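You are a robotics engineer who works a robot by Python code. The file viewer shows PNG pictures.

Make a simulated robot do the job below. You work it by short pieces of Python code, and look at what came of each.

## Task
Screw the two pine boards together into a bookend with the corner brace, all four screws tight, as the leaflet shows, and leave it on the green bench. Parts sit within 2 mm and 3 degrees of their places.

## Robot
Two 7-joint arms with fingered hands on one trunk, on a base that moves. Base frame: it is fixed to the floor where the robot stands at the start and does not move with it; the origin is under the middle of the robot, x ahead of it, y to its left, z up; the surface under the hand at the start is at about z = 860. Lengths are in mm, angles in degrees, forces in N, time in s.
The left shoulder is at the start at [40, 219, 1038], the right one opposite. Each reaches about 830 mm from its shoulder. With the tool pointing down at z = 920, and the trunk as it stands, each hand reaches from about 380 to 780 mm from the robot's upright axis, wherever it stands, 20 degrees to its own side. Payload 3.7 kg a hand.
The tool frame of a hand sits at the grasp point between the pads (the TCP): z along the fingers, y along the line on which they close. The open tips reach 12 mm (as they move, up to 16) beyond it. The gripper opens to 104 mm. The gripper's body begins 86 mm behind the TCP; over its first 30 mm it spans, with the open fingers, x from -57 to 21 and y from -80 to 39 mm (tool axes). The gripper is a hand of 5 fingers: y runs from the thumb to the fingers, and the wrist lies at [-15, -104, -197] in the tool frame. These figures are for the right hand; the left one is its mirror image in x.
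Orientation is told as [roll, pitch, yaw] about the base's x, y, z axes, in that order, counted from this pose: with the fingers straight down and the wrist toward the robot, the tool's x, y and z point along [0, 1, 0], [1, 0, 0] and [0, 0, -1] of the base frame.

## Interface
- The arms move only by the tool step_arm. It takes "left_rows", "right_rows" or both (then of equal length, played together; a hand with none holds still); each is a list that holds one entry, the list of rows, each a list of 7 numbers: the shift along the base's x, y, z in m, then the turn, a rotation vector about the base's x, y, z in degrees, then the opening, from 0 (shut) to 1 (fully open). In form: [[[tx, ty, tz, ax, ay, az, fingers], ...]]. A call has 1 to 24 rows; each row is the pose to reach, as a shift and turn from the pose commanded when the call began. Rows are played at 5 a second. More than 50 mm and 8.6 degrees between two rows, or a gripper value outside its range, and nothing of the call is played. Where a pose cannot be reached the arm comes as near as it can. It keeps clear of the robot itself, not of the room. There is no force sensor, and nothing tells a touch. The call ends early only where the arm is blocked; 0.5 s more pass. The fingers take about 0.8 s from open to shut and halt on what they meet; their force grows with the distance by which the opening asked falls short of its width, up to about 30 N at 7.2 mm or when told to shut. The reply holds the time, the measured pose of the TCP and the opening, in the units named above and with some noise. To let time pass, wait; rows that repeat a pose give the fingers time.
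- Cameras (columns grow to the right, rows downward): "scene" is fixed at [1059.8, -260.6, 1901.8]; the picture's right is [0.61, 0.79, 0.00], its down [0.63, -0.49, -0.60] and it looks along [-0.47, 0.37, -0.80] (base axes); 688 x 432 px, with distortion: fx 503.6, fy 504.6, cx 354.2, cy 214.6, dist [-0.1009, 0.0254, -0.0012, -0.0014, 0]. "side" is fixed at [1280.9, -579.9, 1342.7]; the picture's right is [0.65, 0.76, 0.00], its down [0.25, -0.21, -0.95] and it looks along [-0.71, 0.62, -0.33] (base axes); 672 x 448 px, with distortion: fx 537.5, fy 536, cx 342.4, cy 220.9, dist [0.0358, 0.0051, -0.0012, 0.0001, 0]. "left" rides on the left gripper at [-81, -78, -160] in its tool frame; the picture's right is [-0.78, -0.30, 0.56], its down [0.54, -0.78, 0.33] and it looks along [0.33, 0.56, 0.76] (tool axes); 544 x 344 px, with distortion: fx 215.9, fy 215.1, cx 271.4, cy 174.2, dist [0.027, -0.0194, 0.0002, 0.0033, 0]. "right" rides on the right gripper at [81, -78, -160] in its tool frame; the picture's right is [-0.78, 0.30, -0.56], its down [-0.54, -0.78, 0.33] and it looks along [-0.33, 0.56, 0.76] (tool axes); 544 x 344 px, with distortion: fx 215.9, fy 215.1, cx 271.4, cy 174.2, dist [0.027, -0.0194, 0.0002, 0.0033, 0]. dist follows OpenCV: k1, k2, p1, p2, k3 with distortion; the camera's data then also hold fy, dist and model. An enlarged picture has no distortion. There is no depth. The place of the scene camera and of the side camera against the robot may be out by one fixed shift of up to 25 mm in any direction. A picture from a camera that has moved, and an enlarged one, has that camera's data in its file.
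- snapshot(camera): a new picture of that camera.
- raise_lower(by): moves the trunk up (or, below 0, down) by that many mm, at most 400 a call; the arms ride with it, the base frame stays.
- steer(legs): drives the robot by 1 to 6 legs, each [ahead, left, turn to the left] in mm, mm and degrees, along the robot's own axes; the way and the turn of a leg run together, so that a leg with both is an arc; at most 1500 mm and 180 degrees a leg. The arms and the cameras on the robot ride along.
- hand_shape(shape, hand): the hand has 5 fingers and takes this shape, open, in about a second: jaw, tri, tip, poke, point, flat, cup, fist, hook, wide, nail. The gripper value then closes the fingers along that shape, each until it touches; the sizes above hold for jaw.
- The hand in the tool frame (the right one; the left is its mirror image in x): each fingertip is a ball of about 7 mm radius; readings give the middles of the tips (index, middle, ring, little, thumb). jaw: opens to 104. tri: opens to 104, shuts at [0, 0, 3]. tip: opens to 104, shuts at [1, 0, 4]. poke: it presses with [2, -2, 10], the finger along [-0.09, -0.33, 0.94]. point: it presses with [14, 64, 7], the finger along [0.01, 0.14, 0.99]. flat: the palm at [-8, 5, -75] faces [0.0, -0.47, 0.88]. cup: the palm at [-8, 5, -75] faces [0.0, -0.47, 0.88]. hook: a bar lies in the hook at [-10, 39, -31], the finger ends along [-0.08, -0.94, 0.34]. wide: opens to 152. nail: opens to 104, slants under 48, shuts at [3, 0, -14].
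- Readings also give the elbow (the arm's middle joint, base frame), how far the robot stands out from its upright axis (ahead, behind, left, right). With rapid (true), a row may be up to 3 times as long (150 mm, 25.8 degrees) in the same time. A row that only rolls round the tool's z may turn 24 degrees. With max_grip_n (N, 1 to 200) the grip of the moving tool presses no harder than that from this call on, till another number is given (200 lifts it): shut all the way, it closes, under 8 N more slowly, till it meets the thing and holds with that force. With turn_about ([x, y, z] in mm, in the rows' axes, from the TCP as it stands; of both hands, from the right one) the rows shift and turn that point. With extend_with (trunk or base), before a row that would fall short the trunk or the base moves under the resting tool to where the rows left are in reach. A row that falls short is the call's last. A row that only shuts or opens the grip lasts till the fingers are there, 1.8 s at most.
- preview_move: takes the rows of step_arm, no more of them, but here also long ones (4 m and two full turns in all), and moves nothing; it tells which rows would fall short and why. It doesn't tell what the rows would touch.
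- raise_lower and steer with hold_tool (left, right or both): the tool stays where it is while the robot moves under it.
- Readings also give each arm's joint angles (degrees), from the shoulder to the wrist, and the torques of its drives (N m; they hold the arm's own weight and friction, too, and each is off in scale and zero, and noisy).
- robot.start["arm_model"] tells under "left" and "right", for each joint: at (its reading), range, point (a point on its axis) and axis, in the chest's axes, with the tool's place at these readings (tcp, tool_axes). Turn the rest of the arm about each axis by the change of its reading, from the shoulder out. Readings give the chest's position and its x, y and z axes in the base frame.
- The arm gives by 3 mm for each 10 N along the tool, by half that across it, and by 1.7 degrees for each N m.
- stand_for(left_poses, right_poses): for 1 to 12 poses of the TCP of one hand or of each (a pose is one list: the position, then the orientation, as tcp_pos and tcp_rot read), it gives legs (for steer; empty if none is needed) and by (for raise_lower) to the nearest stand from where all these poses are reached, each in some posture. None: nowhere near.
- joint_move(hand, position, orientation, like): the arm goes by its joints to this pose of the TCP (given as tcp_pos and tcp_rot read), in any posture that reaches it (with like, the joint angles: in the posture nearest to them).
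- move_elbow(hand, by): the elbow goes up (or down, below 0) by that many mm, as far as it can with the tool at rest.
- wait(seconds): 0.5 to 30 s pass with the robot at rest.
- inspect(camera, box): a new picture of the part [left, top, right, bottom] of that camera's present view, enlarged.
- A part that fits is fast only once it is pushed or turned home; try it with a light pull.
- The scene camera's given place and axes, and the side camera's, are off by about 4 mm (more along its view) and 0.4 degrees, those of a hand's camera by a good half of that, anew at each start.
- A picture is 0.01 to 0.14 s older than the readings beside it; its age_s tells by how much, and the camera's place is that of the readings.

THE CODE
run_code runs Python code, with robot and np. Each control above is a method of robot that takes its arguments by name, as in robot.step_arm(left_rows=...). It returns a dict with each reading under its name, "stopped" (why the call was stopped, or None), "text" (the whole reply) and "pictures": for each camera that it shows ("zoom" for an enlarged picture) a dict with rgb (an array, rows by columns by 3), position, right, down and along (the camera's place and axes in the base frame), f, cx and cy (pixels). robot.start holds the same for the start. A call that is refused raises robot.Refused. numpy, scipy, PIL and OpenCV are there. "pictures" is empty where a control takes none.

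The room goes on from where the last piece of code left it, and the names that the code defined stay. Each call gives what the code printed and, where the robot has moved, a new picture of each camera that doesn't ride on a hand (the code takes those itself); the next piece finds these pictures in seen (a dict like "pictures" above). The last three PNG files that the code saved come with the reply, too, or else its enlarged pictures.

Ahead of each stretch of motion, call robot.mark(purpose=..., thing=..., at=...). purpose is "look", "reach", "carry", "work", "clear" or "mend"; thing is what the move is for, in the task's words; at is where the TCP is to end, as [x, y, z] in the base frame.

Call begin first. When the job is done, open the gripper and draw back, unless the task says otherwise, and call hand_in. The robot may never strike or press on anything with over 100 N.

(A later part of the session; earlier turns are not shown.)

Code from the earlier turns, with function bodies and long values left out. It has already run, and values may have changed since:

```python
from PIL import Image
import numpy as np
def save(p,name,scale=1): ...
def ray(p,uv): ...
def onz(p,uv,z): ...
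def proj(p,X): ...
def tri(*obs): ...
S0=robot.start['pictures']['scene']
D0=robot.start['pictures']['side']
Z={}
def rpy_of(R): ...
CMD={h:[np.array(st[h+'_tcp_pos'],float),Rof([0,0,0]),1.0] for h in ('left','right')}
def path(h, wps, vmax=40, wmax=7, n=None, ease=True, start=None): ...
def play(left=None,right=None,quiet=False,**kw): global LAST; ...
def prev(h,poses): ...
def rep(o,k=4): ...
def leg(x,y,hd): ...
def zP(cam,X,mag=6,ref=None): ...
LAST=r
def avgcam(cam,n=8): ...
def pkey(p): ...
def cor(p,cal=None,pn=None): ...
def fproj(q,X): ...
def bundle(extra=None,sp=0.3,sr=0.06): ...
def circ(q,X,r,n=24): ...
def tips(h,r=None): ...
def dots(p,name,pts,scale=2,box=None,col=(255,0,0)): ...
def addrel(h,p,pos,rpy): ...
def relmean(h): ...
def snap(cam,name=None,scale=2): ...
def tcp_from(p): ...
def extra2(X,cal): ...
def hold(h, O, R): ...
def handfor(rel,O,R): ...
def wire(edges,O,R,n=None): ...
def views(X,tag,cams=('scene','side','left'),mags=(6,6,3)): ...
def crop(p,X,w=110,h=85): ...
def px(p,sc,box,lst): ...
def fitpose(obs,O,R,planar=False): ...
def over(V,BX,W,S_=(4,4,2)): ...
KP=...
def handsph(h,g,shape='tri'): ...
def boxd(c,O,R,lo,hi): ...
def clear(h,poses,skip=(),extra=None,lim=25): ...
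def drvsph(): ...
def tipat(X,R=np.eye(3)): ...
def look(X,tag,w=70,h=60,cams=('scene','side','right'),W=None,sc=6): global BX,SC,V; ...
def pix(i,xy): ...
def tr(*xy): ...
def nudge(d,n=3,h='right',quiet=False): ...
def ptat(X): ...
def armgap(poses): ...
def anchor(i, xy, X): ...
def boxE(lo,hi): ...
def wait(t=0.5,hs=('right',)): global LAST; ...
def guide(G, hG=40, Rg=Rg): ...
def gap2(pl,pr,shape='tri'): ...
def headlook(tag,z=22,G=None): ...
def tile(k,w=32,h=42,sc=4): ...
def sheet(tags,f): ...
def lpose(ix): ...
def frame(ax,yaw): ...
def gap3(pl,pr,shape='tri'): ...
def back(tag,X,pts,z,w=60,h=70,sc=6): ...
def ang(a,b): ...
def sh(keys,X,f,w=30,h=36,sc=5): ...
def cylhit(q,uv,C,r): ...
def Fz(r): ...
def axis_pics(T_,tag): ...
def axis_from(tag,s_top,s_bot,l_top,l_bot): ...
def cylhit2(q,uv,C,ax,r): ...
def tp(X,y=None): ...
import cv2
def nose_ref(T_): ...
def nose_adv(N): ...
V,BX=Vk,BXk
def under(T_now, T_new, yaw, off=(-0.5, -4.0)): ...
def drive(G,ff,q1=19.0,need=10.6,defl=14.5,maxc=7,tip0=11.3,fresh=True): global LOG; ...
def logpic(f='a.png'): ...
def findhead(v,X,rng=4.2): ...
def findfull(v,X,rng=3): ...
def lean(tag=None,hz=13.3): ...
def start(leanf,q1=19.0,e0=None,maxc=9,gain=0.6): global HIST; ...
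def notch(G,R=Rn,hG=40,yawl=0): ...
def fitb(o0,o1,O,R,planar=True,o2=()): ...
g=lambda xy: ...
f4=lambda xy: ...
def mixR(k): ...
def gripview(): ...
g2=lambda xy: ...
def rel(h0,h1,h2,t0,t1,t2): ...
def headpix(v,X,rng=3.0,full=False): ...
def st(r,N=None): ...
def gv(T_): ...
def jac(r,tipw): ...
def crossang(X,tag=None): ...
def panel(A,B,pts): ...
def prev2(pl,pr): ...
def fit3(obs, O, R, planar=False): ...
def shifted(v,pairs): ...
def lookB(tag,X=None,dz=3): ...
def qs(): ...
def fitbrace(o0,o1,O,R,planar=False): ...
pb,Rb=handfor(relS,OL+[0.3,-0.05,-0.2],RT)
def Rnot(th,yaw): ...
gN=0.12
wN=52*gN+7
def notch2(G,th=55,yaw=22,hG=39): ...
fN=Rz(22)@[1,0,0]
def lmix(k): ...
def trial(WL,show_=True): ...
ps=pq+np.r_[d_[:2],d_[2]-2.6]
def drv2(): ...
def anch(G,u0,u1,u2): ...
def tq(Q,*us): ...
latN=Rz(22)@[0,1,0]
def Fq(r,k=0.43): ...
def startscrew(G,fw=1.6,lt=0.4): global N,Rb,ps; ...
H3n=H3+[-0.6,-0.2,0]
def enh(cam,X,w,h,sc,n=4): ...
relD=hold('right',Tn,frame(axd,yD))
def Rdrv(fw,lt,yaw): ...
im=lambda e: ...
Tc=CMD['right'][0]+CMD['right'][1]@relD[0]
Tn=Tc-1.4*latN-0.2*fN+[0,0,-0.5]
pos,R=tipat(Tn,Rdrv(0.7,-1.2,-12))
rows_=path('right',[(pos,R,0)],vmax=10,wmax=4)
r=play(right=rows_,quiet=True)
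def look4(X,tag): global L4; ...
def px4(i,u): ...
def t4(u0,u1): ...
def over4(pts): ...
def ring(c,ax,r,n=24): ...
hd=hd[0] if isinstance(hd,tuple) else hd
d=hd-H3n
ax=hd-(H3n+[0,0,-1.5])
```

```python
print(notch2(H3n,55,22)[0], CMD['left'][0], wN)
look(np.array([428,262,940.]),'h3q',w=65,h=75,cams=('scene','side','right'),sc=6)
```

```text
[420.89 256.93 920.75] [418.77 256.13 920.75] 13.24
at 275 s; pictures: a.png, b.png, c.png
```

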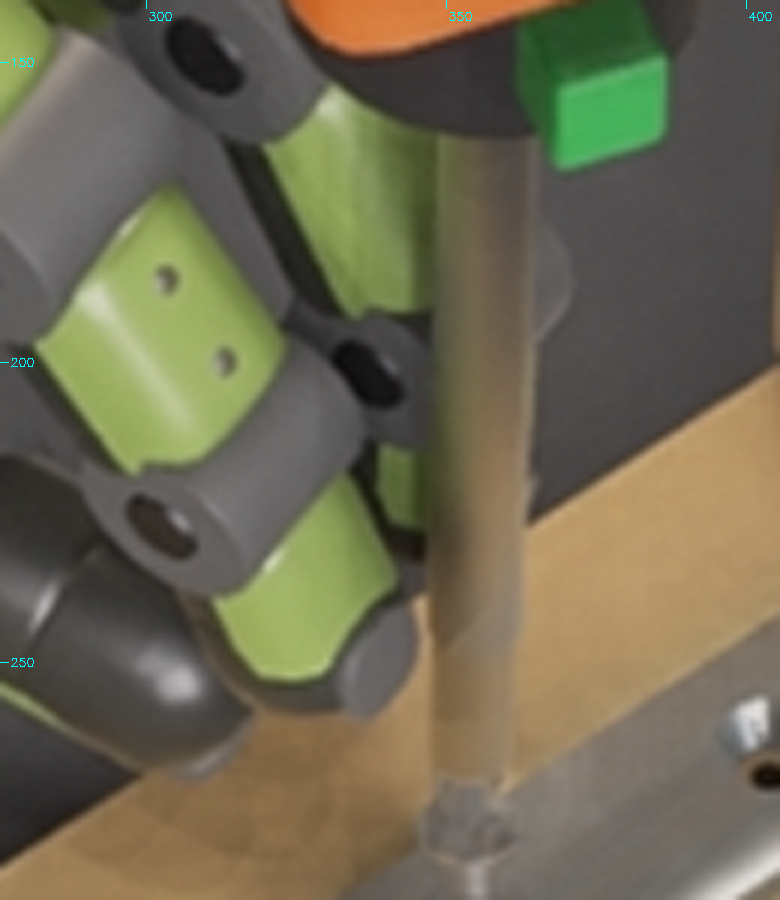

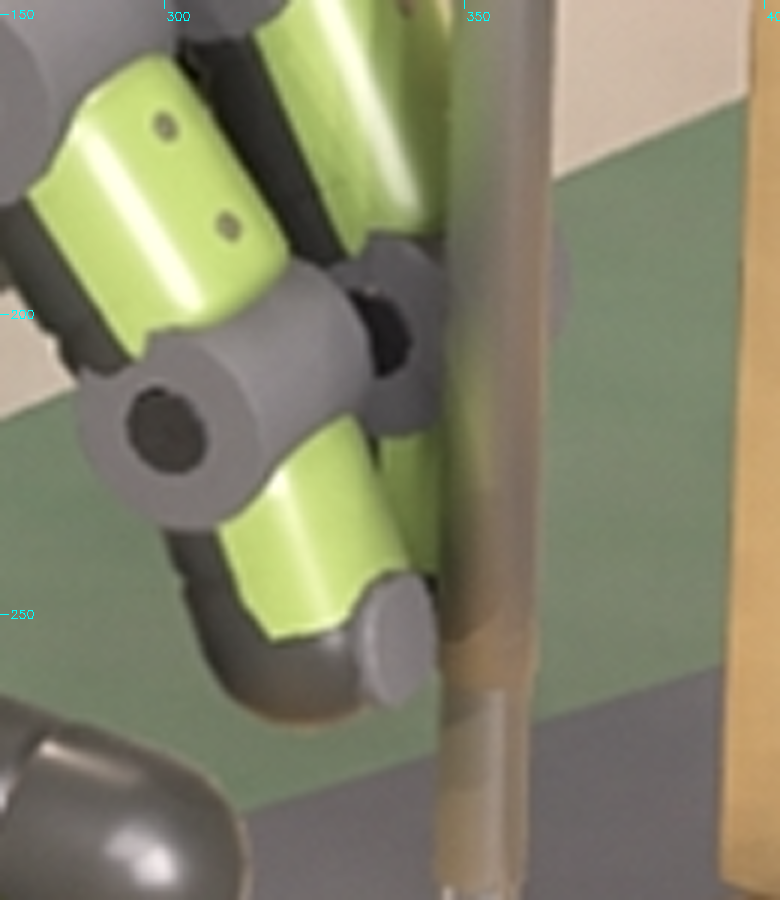

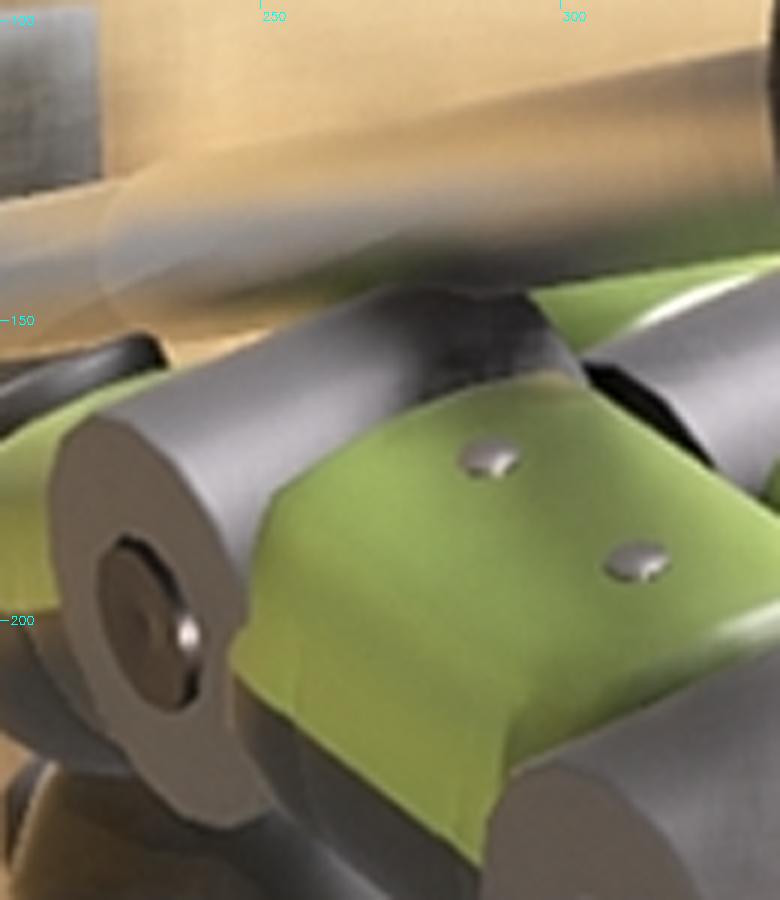

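```python
def t2(u0,u1): return tri((cor(V[0]),pix(0,u0)),(cor(V[1]),pix(1,u1)))
mi=t2((368,373),(376,333)); io=t2((163,523),(167,431)); print('mid inner pin',mi,'index outer pin',io)
nail=t2((378,660),(398,640)); print('index nail',nail)
# shaft axis: intersect planes
def plane(i,a,b):
    o,d1=ray(cor(V[i]),pix(i,a)); o,d2=ray(cor(V[i]),pix(i,b)); n=np.cross(d1,d2); return o,n/np.linalg.norm(n)
pl_=[plane(1,(504,10),(481,880)),plane(2,(0,283),(770,150))]
def axis_at(pl_,z):
    A=np.array([n[:2] for o,n in pl_]); b=np.array([n@o-n[2]*z for o,n in pl_]); return np.r_[np.linalg.lstsq(A,b,rcond=None)[0],z]
for z in (904,931,947,975): print(z,axis_at(pl_,z))
o,d=ray(cor(V[2]),pix(2,(148,625))); 
for z in (944,947,950): print('mid outer pin',z,onz(cor(V[2]),pix(2,(148,625)),z))
print(tips('left'), LAST['left_tcp_pos'],LAST['left_joint torques'])
```

```text
mid inner pin (array([427.13, 260.35, 948.73]), [0.3, 0.3]) index outer pin (array([427.02, 242.16, 945.81]), [0.0, 0.0])
index nail (array([436.37, 254.  , 931.37]), [0.1, 0.1])
904 [435.08 263.44 904.  ]
931 [435.96 262.75 931.  ]
947 [436.48 262.34 947.  ]
975 [437.39 261.63 975.  ]
mid outer pin 944 [422.94 273.22 944.  ]
mid outer pin 947 [423.03 274.53 947.  ]
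mid outer pin 950 [423.13 275.84 950.  ]
[[428.89 253.18 931.06]
 [422.88 268.33 931.03]
 [360.26 262.14 948.46]
 [351.62 270.34 951.23]
 [410.45 255.5  909.  ]] [416.3, 257.2, 922.1] [6.41, -1.76, 3.46, 4.07, -0.83, -0.03, -0.05]
at 275 s; pictures: none, as the robot has not moved
```

```python
pL=CMD['left'][0]+[2.5,0.5,0]; RLh=CMD['left'][1]
pR=CMD['right'][0]+[0,0,-0.8]; RRh=CMD['right'][1]
robot.mark(purpose='work',thing='third screw',at=[float(v) for v in pR])
r=play(left=[(CMD['left'][0]+[1.3,0.25,0],RLh,gN),(pL,RLh,gN)],right=[(CMD['right'][0]+[0,0,-0.3],RRh,0),(pR,RRh,0)],quiet=True)
print(r['time_s'],'F',Fq(r),r['right_tcp_pos'],r['right_tcp_rot'],r['left_tcp_pos'])
look4(H3n+[0,0,10],'h3r')
```

```text
276.0 F -2.9 [447.7, 273.4, 1047.6] [-4.1, 4.0, -29.3] [420.1, 257.3, 921.8]
at 276 s; pictures: scene, side, a.png, b.png, c.png
```

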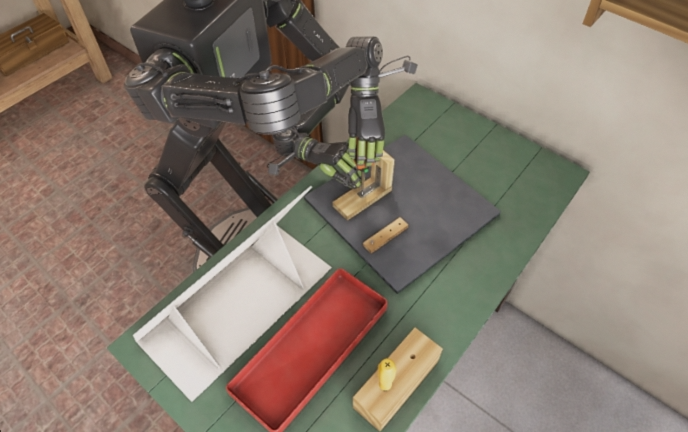

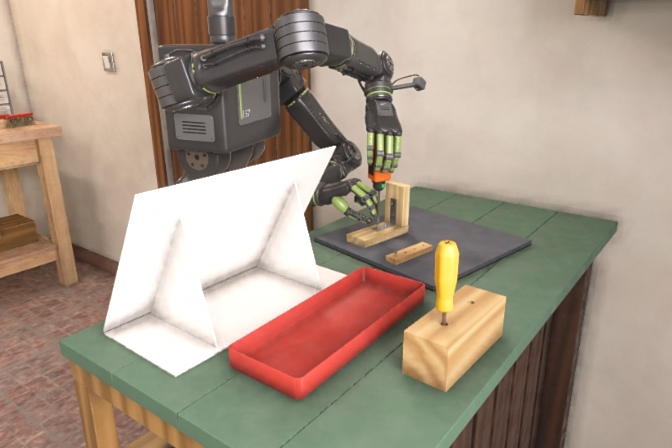

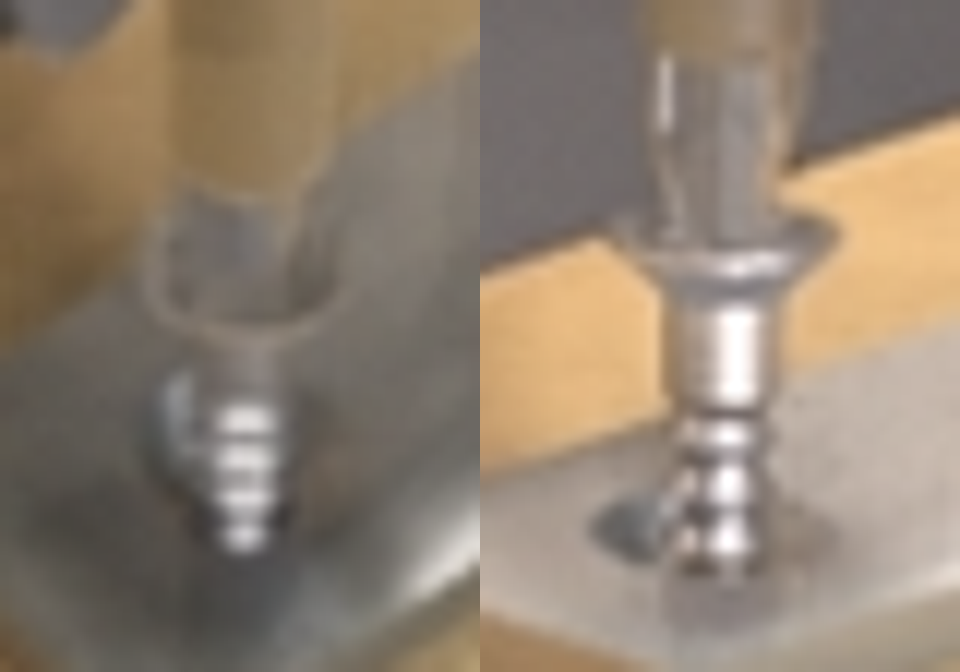

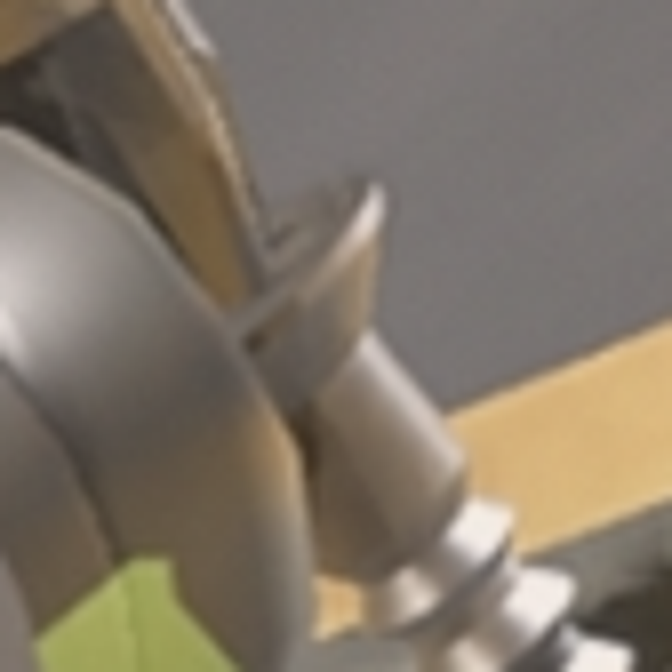

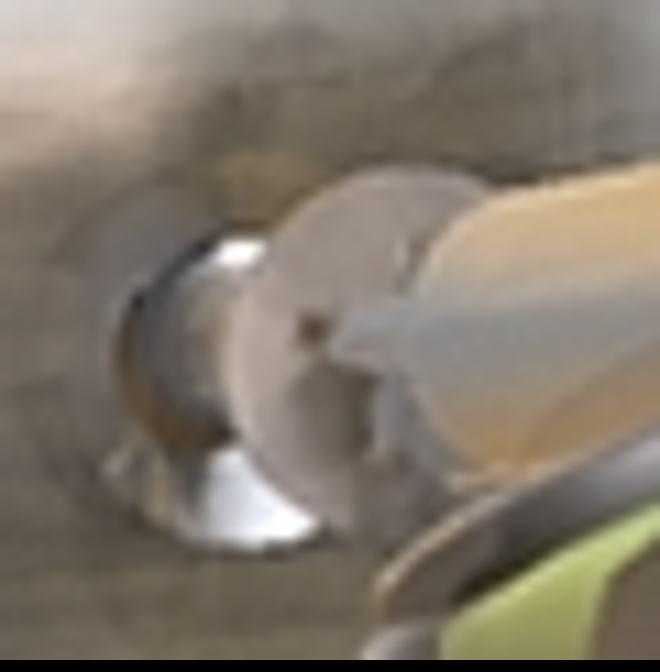

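```python
hd=t4((248,258),(724,236))[0]; an=t4((242,462),(715,535))[0]
d=hd-an; print(hd,an,d,'fwd',d@fN,'lat',d@latN)
look(np.array([428,262,940.]),'h3s',w=65,h=75,cams=('scene','side','right'),sc=6)
```

```text
[435.21 264.08 903.69] [435.88 263.38 893.51] [-0.67  0.69 10.18] fwd -0.3606863979689382 lat 0.8946925704448478
at 276 s; pictures: a.png, b.png, c.png
```

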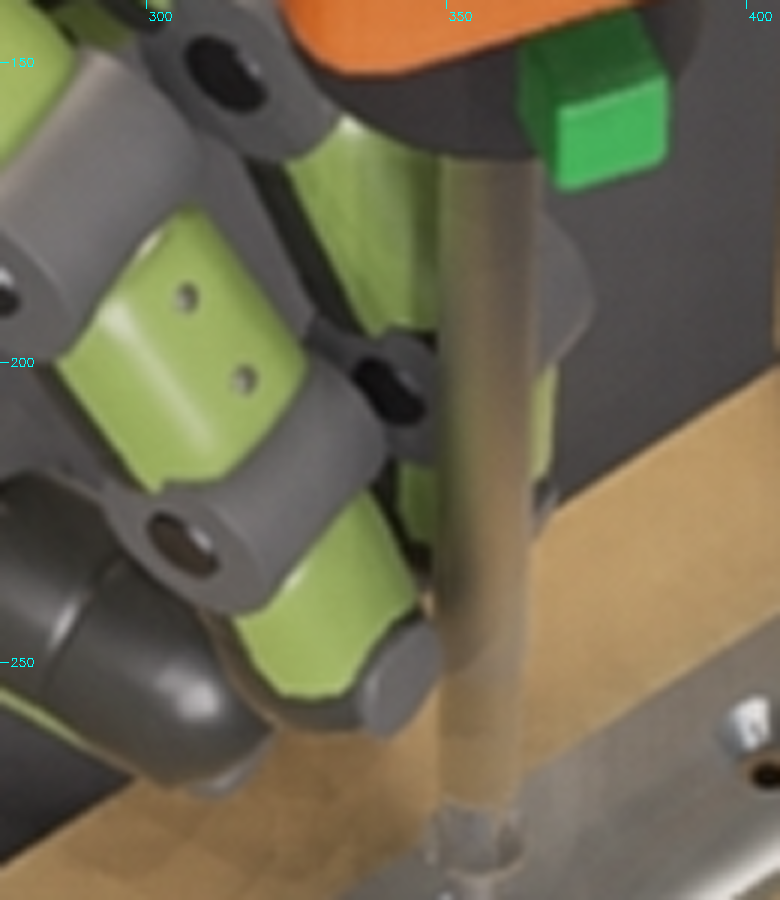

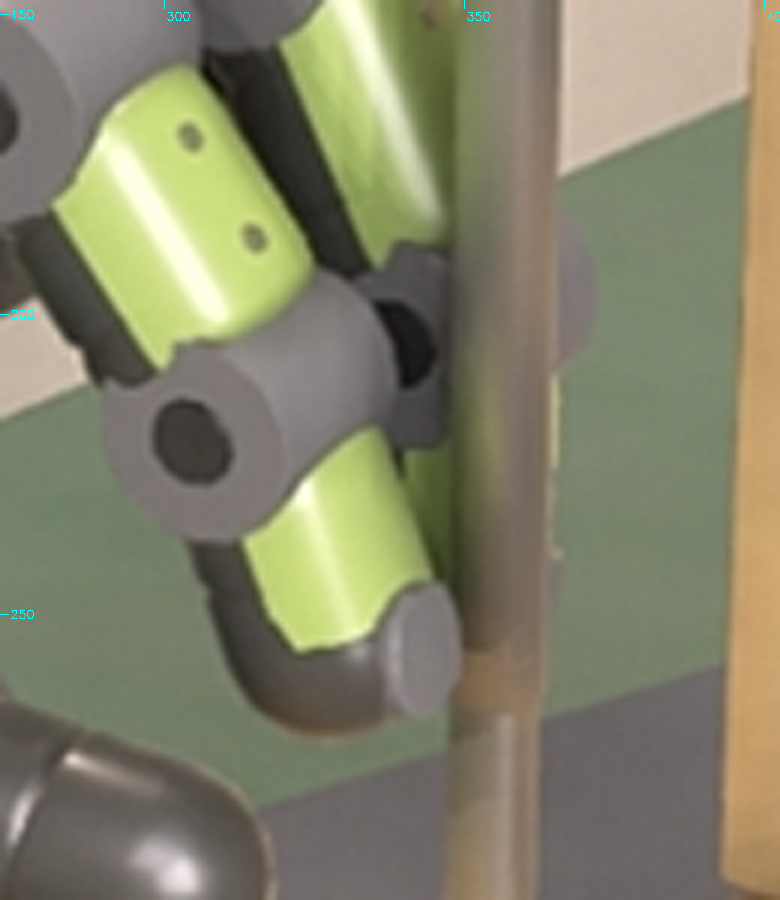

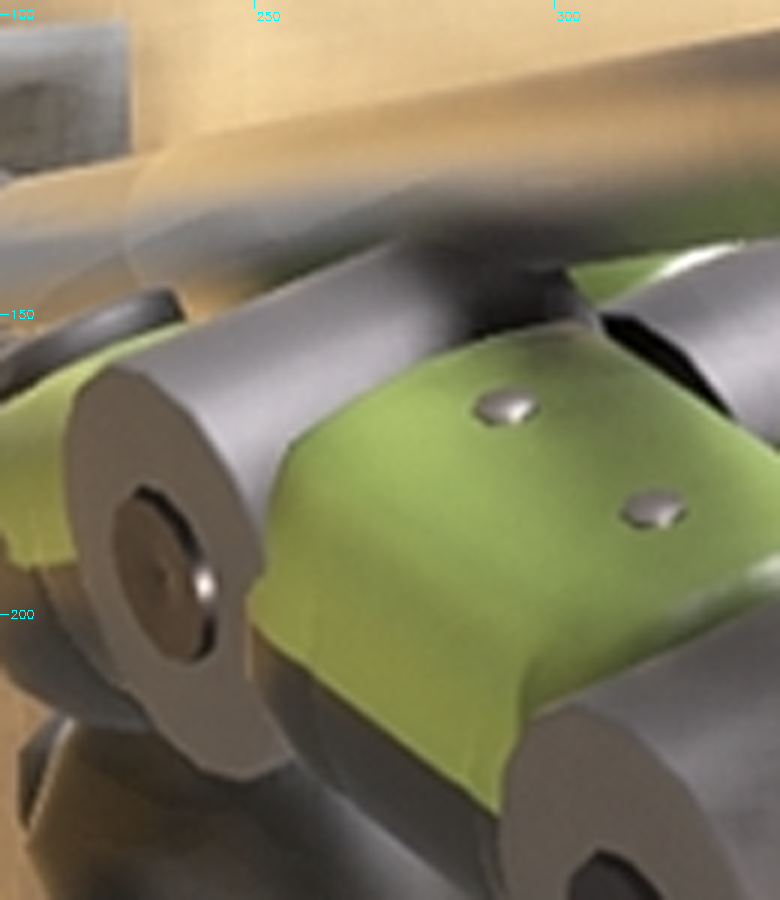

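```python
def head_ref(X,hd):
    p=zP('side',X,6,D0); u=proj(cor(p),hd)[0]; x,y=int(round(u[0])),int(round(u[1]))
    s=p['f']/np.linalg.norm(hd-p['position'])
    return dict(X=np.array(X),x=x,y=y,s=s,tm=p['rgb'][y-1:y+11,x-10:x+11].copy())
def head_adv(N,keep=None):
    p=zP('side',N['X'],6,D0); x,y=N['x'],N['y']
    if keep is not None: keep.append(p)
    reg=p['rgb'][y-1-8:y+11+30,x-10-16:x+11+16]
    m=cv2.matchTemplate(reg,N['tm'],cv2.TM_CCOEFF_NORMED); j,i=np.unravel_index(np.argmax(m),m.shape)
    def sub(a,b,c): 
        d=a-2*b+c
        return 0 if abs(d)<1e-9 else 0.5*(a-c)/d
    di=sub(*m[j,i-1:i+2]) if 0<i<m.shape[1]-1 else 0; dj=sub(*m[j-1:j+2,i]) if 0<j<m.shape[0]-1 else 0
    return round(float((i+di-16)/N['s']),2), round(float((j+dj-8)/N['s']/0.937),2), round(float(m.max()),2)
HN=head_ref(H3n+[0,0,10],hd); print(head_adv(HN),head_adv(HN))
Image.fromarray(HN['tm']).resize((420,240),Image.BICUBIC).save('a.png')
NN=nose_ref(H3n+[0,0,11]); print(nose_adv(NN))
print(CMD['right'][0]+CMD['right'][1]@relD[0])
```

```text
(-0.0, 0.01, 1.0) (0.0, 0.01, 1.0)
(np.float64(0.01925161752636672), 0.999748945236206, {'position': array([1280.9, -579.9, 1342.7]), 'right': array([0.65, 0.76, 0.  ]), 'down': array([ 0.25, -0.21, -0.95]), 'along': array([-0.71,  0.62, -0.33]), 'f': 2145.7, 'cx': 190.2, 'cy': 303.3, 'age_s': 0.058, 'rgb': array([[[101,  64,  38],
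        [101,  64,  39],
        [101,  64,  39],
        ...,
        [210, 195, 182],
        [209, 194, 181],
        [211, 195, 181]],

       [[ 99,  62,  36],
        [101,  63,  38],
        [101,  63,  39],
        ...,
        [210, 195, 181],
        [210, 195, 181],
        [209, 193, 179]],

       [[101,  64,  39],
        [100,  62,  38],
        [101,  62,  38],
        ...,
        [209, 195, 181],
        [210, 195, 181],
        [211, 195, 181]],

       ...,

       [[255, 248, 242],
        [254, 247, 240],
        [254, 248, 240],
        ...,
        [108, 101, 103],
        [108, 101, 103],
        [107, 101, 103]],

       [[255, 249, 241],
        [255, 250, 242],
        [255, 249, 242],
        ...,
        [109, 102, 103],
        [108, 102, 103],
        [108, 102, 103]],

       [[255, 251, 243],
        [254, 249, 241],
        [255, 251, 243],
        ...,
        [107, 100, 102],
        [108, 102, 102],
        [106, 100, 100]]], shape=(448, 672, 3), dtype=uint8), 'cam': 'side'})
[436.52 262.05 902.14]
at 276 s; pictures: a.png
```

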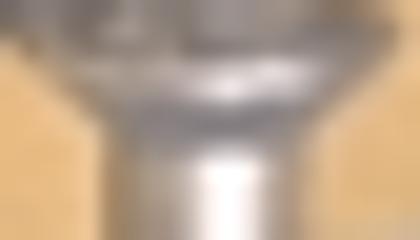

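```python
def head_ref(X,hd):
    p=zP('side',X,6,D0); u=proj(cor(p),hd)[0]; x,y=int(round(u[0])),int(round(u[1]))
    s=p['f']/np.linalg.norm(hd-p['position'])
    return dict(X=np.array(X),x=x,y=y,s=s,tm=p['rgb'][y-1:y+11,x-6:x+7].copy())
def head_adv(N,keep=None):
    p=zP('side',N['X'],6,D0); x,y=N['x'],N['y']
    if keep is not None: keep.append(p)
    reg=p['rgb'][y-1-8:y+11+24,x-6-14:x+7+14]
    m=cv2.matchTemplate(reg,N['tm'],cv2.TM_CCOEFF_NORMED); j,i=np.unravel_index(np.argmax(m),m.shape)
    def sub(a,b,c): 
        d=a-2*b+c
        return 0 if abs(d)<1e-9 else 0.5*(a-c)/d
    di=sub(*m[j,i-1:i+2]) if 0<i<m.shape[1]-1 else 0; dj=sub(*m[j-1:j+2,i]) if 0<j<m.shape[0]-1 else 0
    return round(float((i+di-14)/N['s']),2), round(float((j+dj-8)/N['s']/0.937),2), round(float(m.max()),2)
def thread(G,hd,sweep0=0.4,lt=1.0,fw=0.0,goal=4.5):
    global HN,KP,ps,Rb,pL0
    HN=head_ref(G+[0,0,10],hd); KP=[]
    ps,Rb=CMD['right'][0].copy(),CMD['right'][1].copy(); pL0,RL0=CMD['left'][0].copy(),CMD['left'][1].copy()
    ln=lt*latN-fw*fN
    Rr=lambda z,k=1:(ps+k*ln+[0,0,-z],Rb,0); Ll=lambda s:(pL0+s*fN,RL0,gN)
    r=play(right=[Rr(4.5,0.4),Rr(10,0.8),Rr(13.3),Rr(14.3)],left=[Ll(0),Ll(0),Ll(sweep0/2),Ll(sweep0)],quiet=True)
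    z=14.3; s=sweep0; ok=False
    for k in range(5):
        du,dz,sc=head_adv(HN,KP); print(r['time_s'],'F',Fq(r),'du,dz,score',du,dz,sc,'z',z,'s',s)
        if sc>0.6 and dz>1.2 and abs(du)<1.3:
            ok=True
            if dz>=goal-1.5: break
            z=14.3+dz; r=play(right=[Rr(z-0.5,0.5),Rr(z,0.3)],quiet=True)
        elif du>1.5 or sc<=0.6 or k>=2: break
        else:
            s+=0.5; z+=0.8; r=play(right=[Rr(z-0.4),Rr(z)],left=[Ll(s-0.25),Ll(s)],quiet=True)
    zz=(dz+1.0 if ok else 0.8)
    r=play(right=[Rr((z+zz)/2-2,0.3),Rr(zz,0)],quiet=True)
    print(r['time_s'],'F',Fq(r),head_adv(HN,KP),ok)
    return ok
robot.mark(purpose='work',thing='third screw',at=[float(v) for v in CMD['right'][0]+[0,0,-5]])
ok=thread(H3n,hd)
def strip(KP,N,f='b.png',sc=7):
    Image.fromarray(np.hstack([np.array(Image.fromarray(p['rgb'][N['y']-30:N['y']+40,N['x']-18:N['x']+18]).resize((36*sc,70*sc),Image.BICUBIC)) for p in KP])).save(f)
look4(H3n+[0,0,8],'h3t'); strip(KP,HN)
```

```text
277.3 F 22.2 du,dz,score 1.94 2.17 0.59 z 14.3 s 0.4
278.6 F -2.2 (1.35, 0.42, 0.84) False
at 279 s; pictures: scene, side, a.png, c.png, b.png
```

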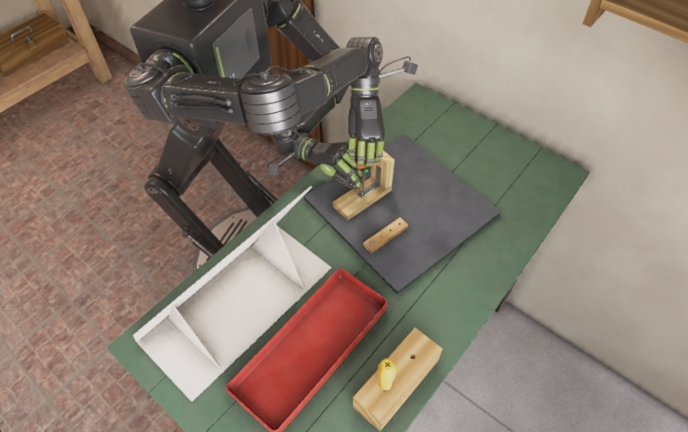

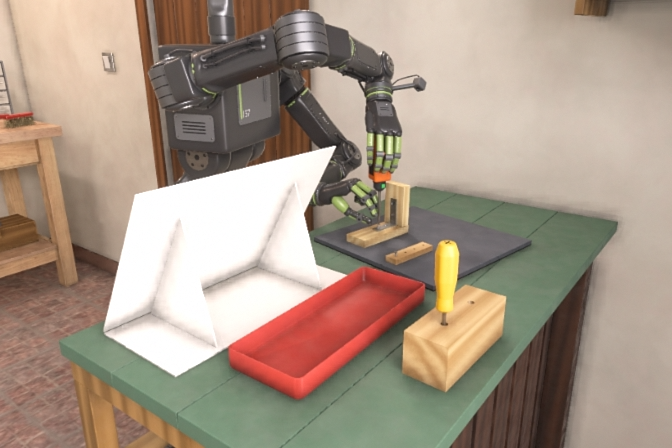

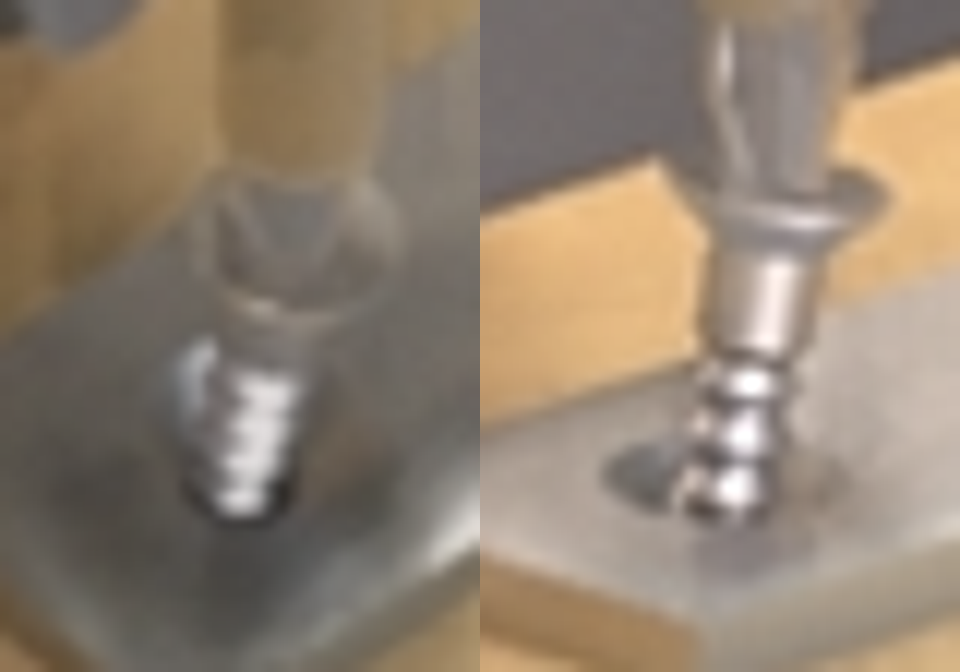

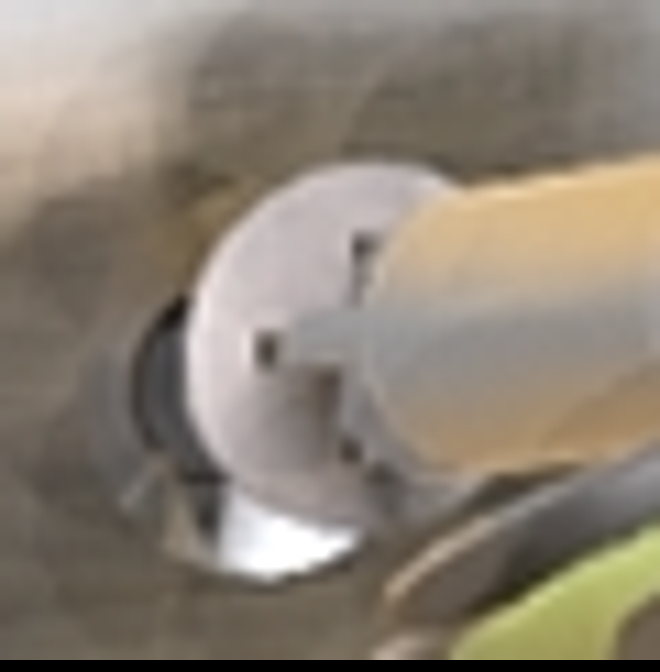

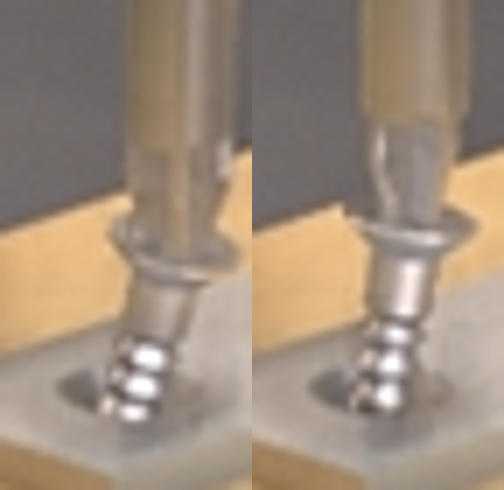

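```python
A_=Z['h3rside']; print(A_['cx'],A_['cy'],KP[0]['cx'],KP[0]['cy'])
ims=[p['rgb'][0:260,270:400] for p in (A_,KP[0],KP[1])]
Image.fromarray(np.hstack(ims)).resize((390*3,260*3),Image.BICUBIC).save('a.png')
hd=t4((302,238),(780,187))[0]; an=t4((245,420),(727,482))[0]; d=hd-an; print(hd,an,d,'fwd',d@fN,'lat',d@latN)
print(LAST['right_tcp_pos'],LAST['right_tcp_rot'],CMD['right'][0],LAST['left_tcp_pos'],CMD['left'][0],LAST['right_fingertips'])
p=zP('side',H3n+[0,0,115],4,D0); save(p,'b.png',1.6); p2=zP('scene',H3n+[0,0,105],4,S0); save(p2,'c.png',1.6)
```

```text
124.3 196.1 124.3 196.1
[436.83 265.16 903.56] [435.66 263.92 893.18] [ 1.17  1.24 10.38] fwd 1.5527597399720527 lat 0.7092511425430067
[446.1, 272.7, 1045.5] [-4.1, 4.1, -29.6] [ 448.12  272.62 1044.18] [420.2, 257.1, 922.1] [421.64 256.78 920.75] [[7.6, 21.0, 3.2], [-10.6, 24.9, 3.2], [-28.1, 27.7, 0.0], [-42.7, 20.8, -11.9], [-6.7, -27.2, 1.6]]
at 279 s; pictures: a.png, b.png, c.png
```

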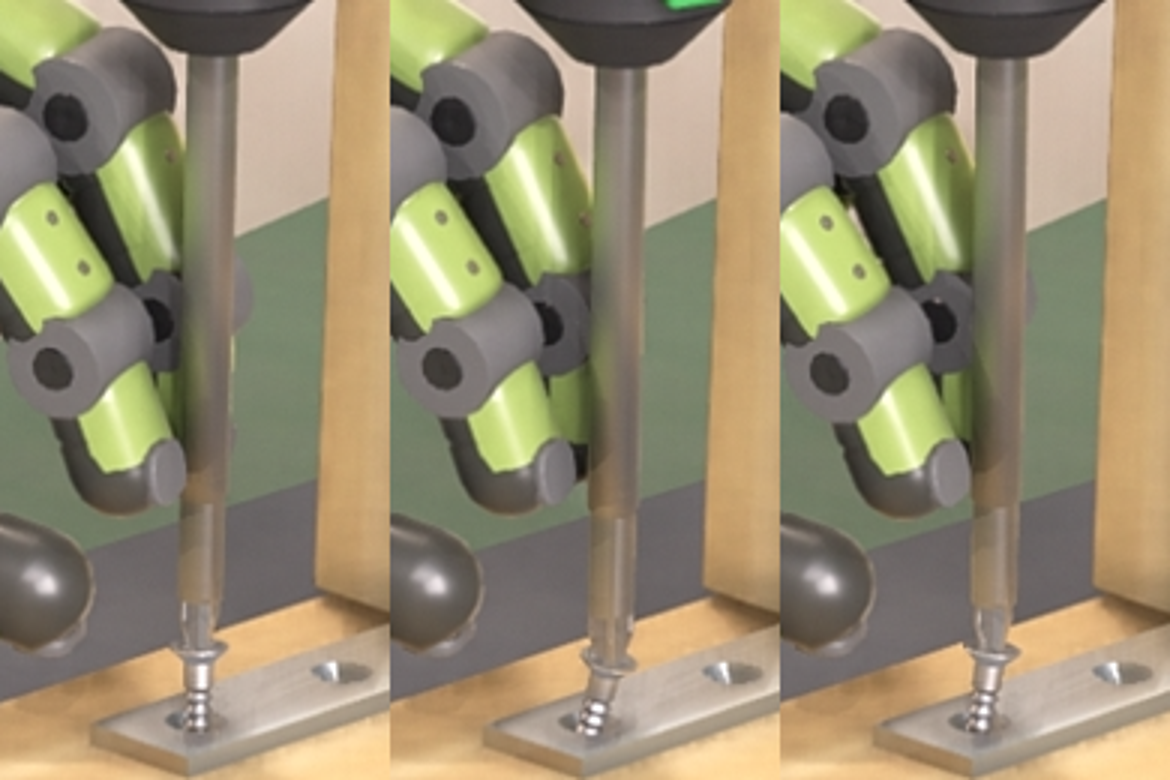

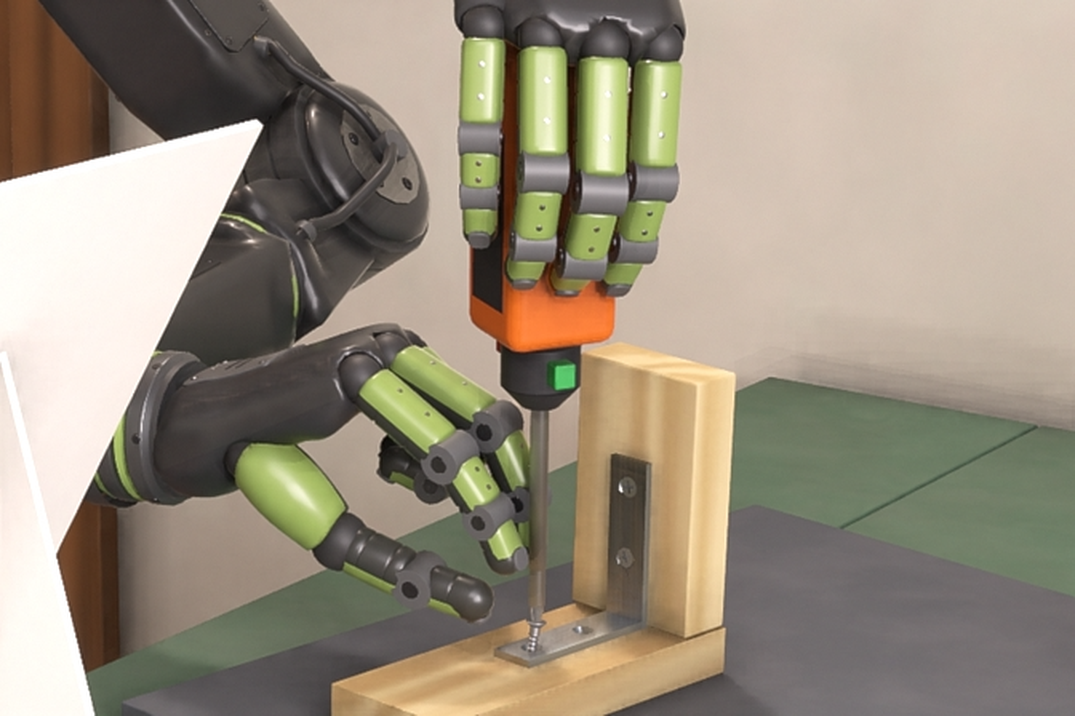

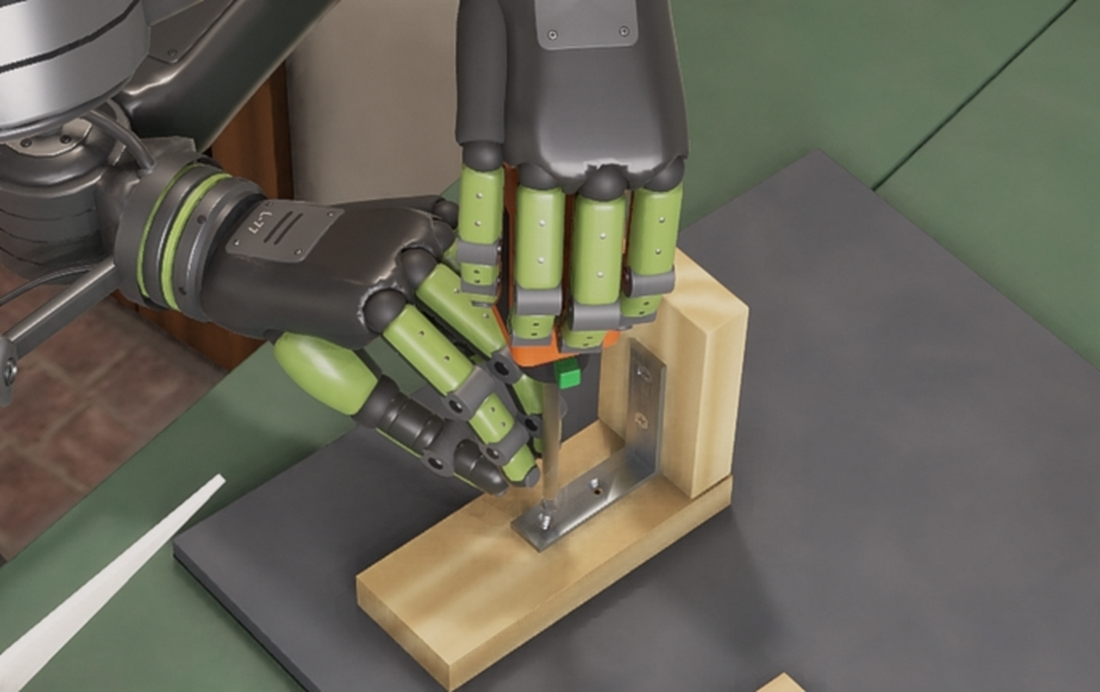

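```python
p0,R0_=CMD['right'][0].copy(),CMD['right'][1].copy()
dl=-2.9*fN+0.3*latN
robot.mark(purpose='mend',thing='third screw',at=[float(v) for v in p0+dl])
r=play(right=[(p0+dl*0.55+[0,0,-0.2],R0_,0),(p0+dl+[0,0,-0.4],R0_,0)],quiet=True)
print(r['time_s'],'F',Fq(r),r['right_tcp_pos'],r['right_tcp_rot'],r['left_tcp_pos'],head_adv(HN))
look4(H3n+[0,0,8],'h3u')
```

```text
279.3 F 0.0 [445.8, 272.7, 1045.0] [-4.0, 3.9, -29.6] [419.9, 257.1, 922.2] (1.17, 0.4, 0.9)
at 279 s; pictures: scene, side, a.png, b.png, c.png
```

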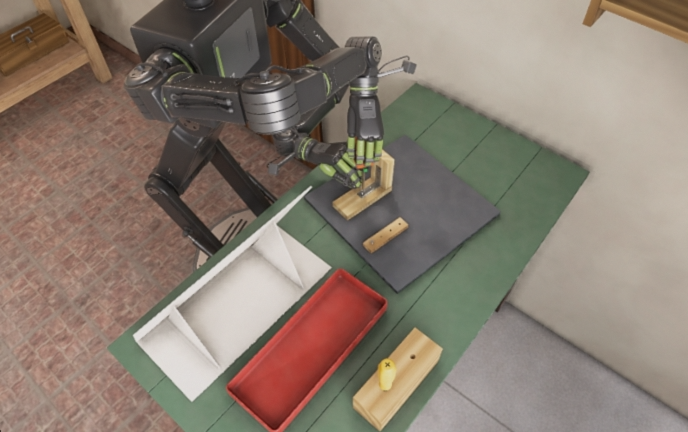

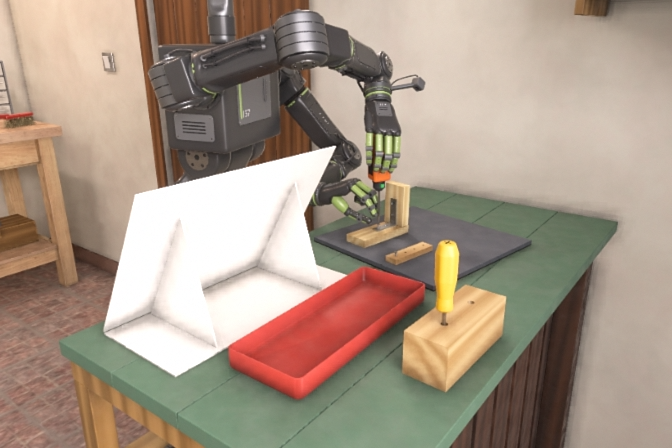

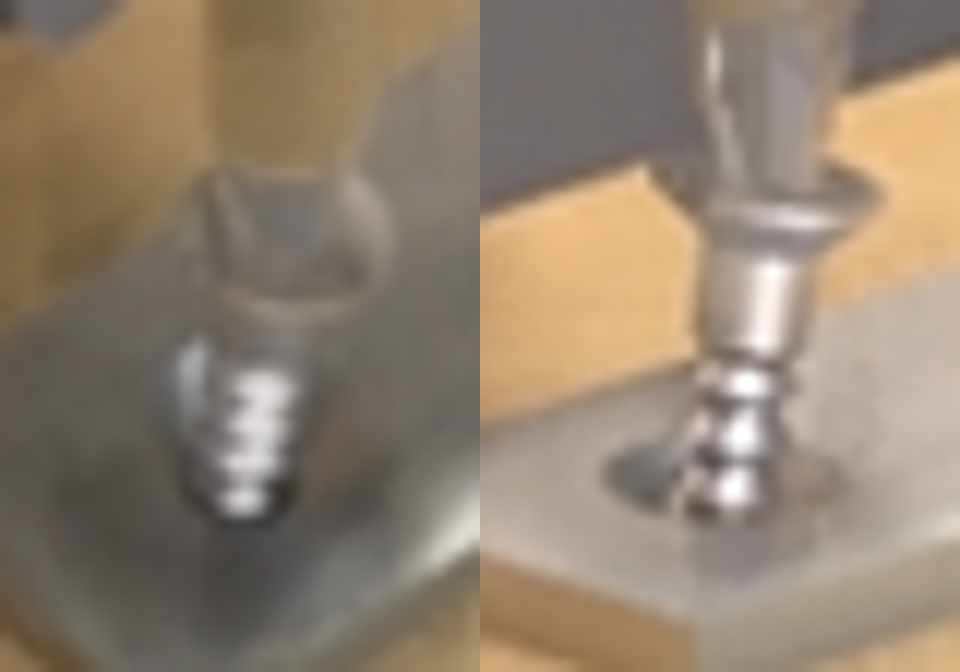

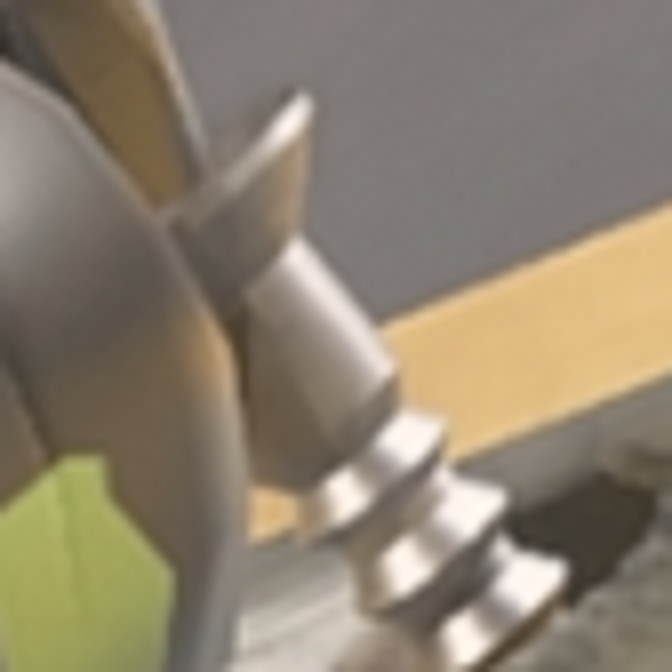

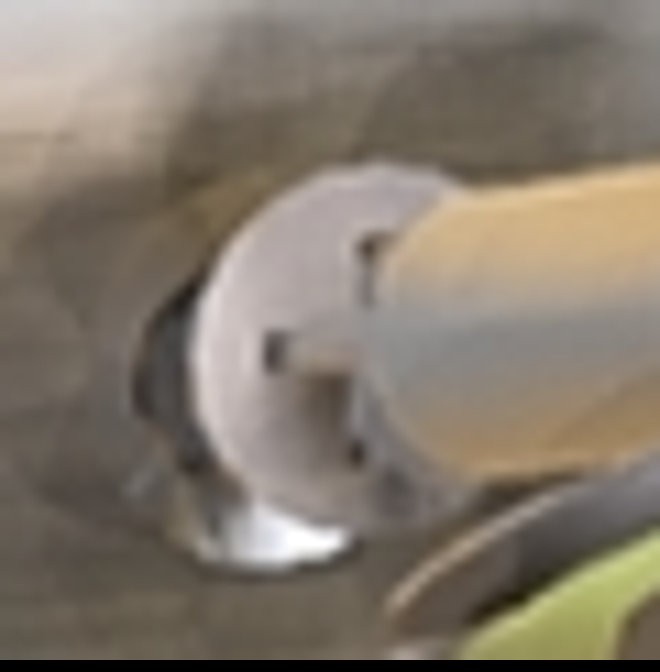

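```python
p0,R0_=CMD['right'][0].copy(),CMD['right'][1].copy()
dl=-2.8*fN+0.0*latN
robot.mark(purpose='mend',thing='third screw',at=[float(v) for v in p0+dl])
r=play(right=[(p0+dl*0.55+[0,0,-0.2],R0_,0),(p0+dl+[0,0,-0.4],R0_,0)],quiet=True)
print(r['time_s'],'F',Fq(r),r['right_tcp_pos'],r['right_tcp_rot'],CMD['right'][0],r['left_tcp_pos'],head_adv(HN))
look4(H3n+[0,0,8],'h3v')
```

```text
280.2 F 2.1 [443.6, 271.9, 1046.3] [-3.7, 3.6, -29.6] [ 442.72  270.76 1043.38] [420.0, 257.2, 921.9] (0.32, -0.08, 0.93)
at 280 s; pictures: scene, side, a.png, b.png, c.png
```

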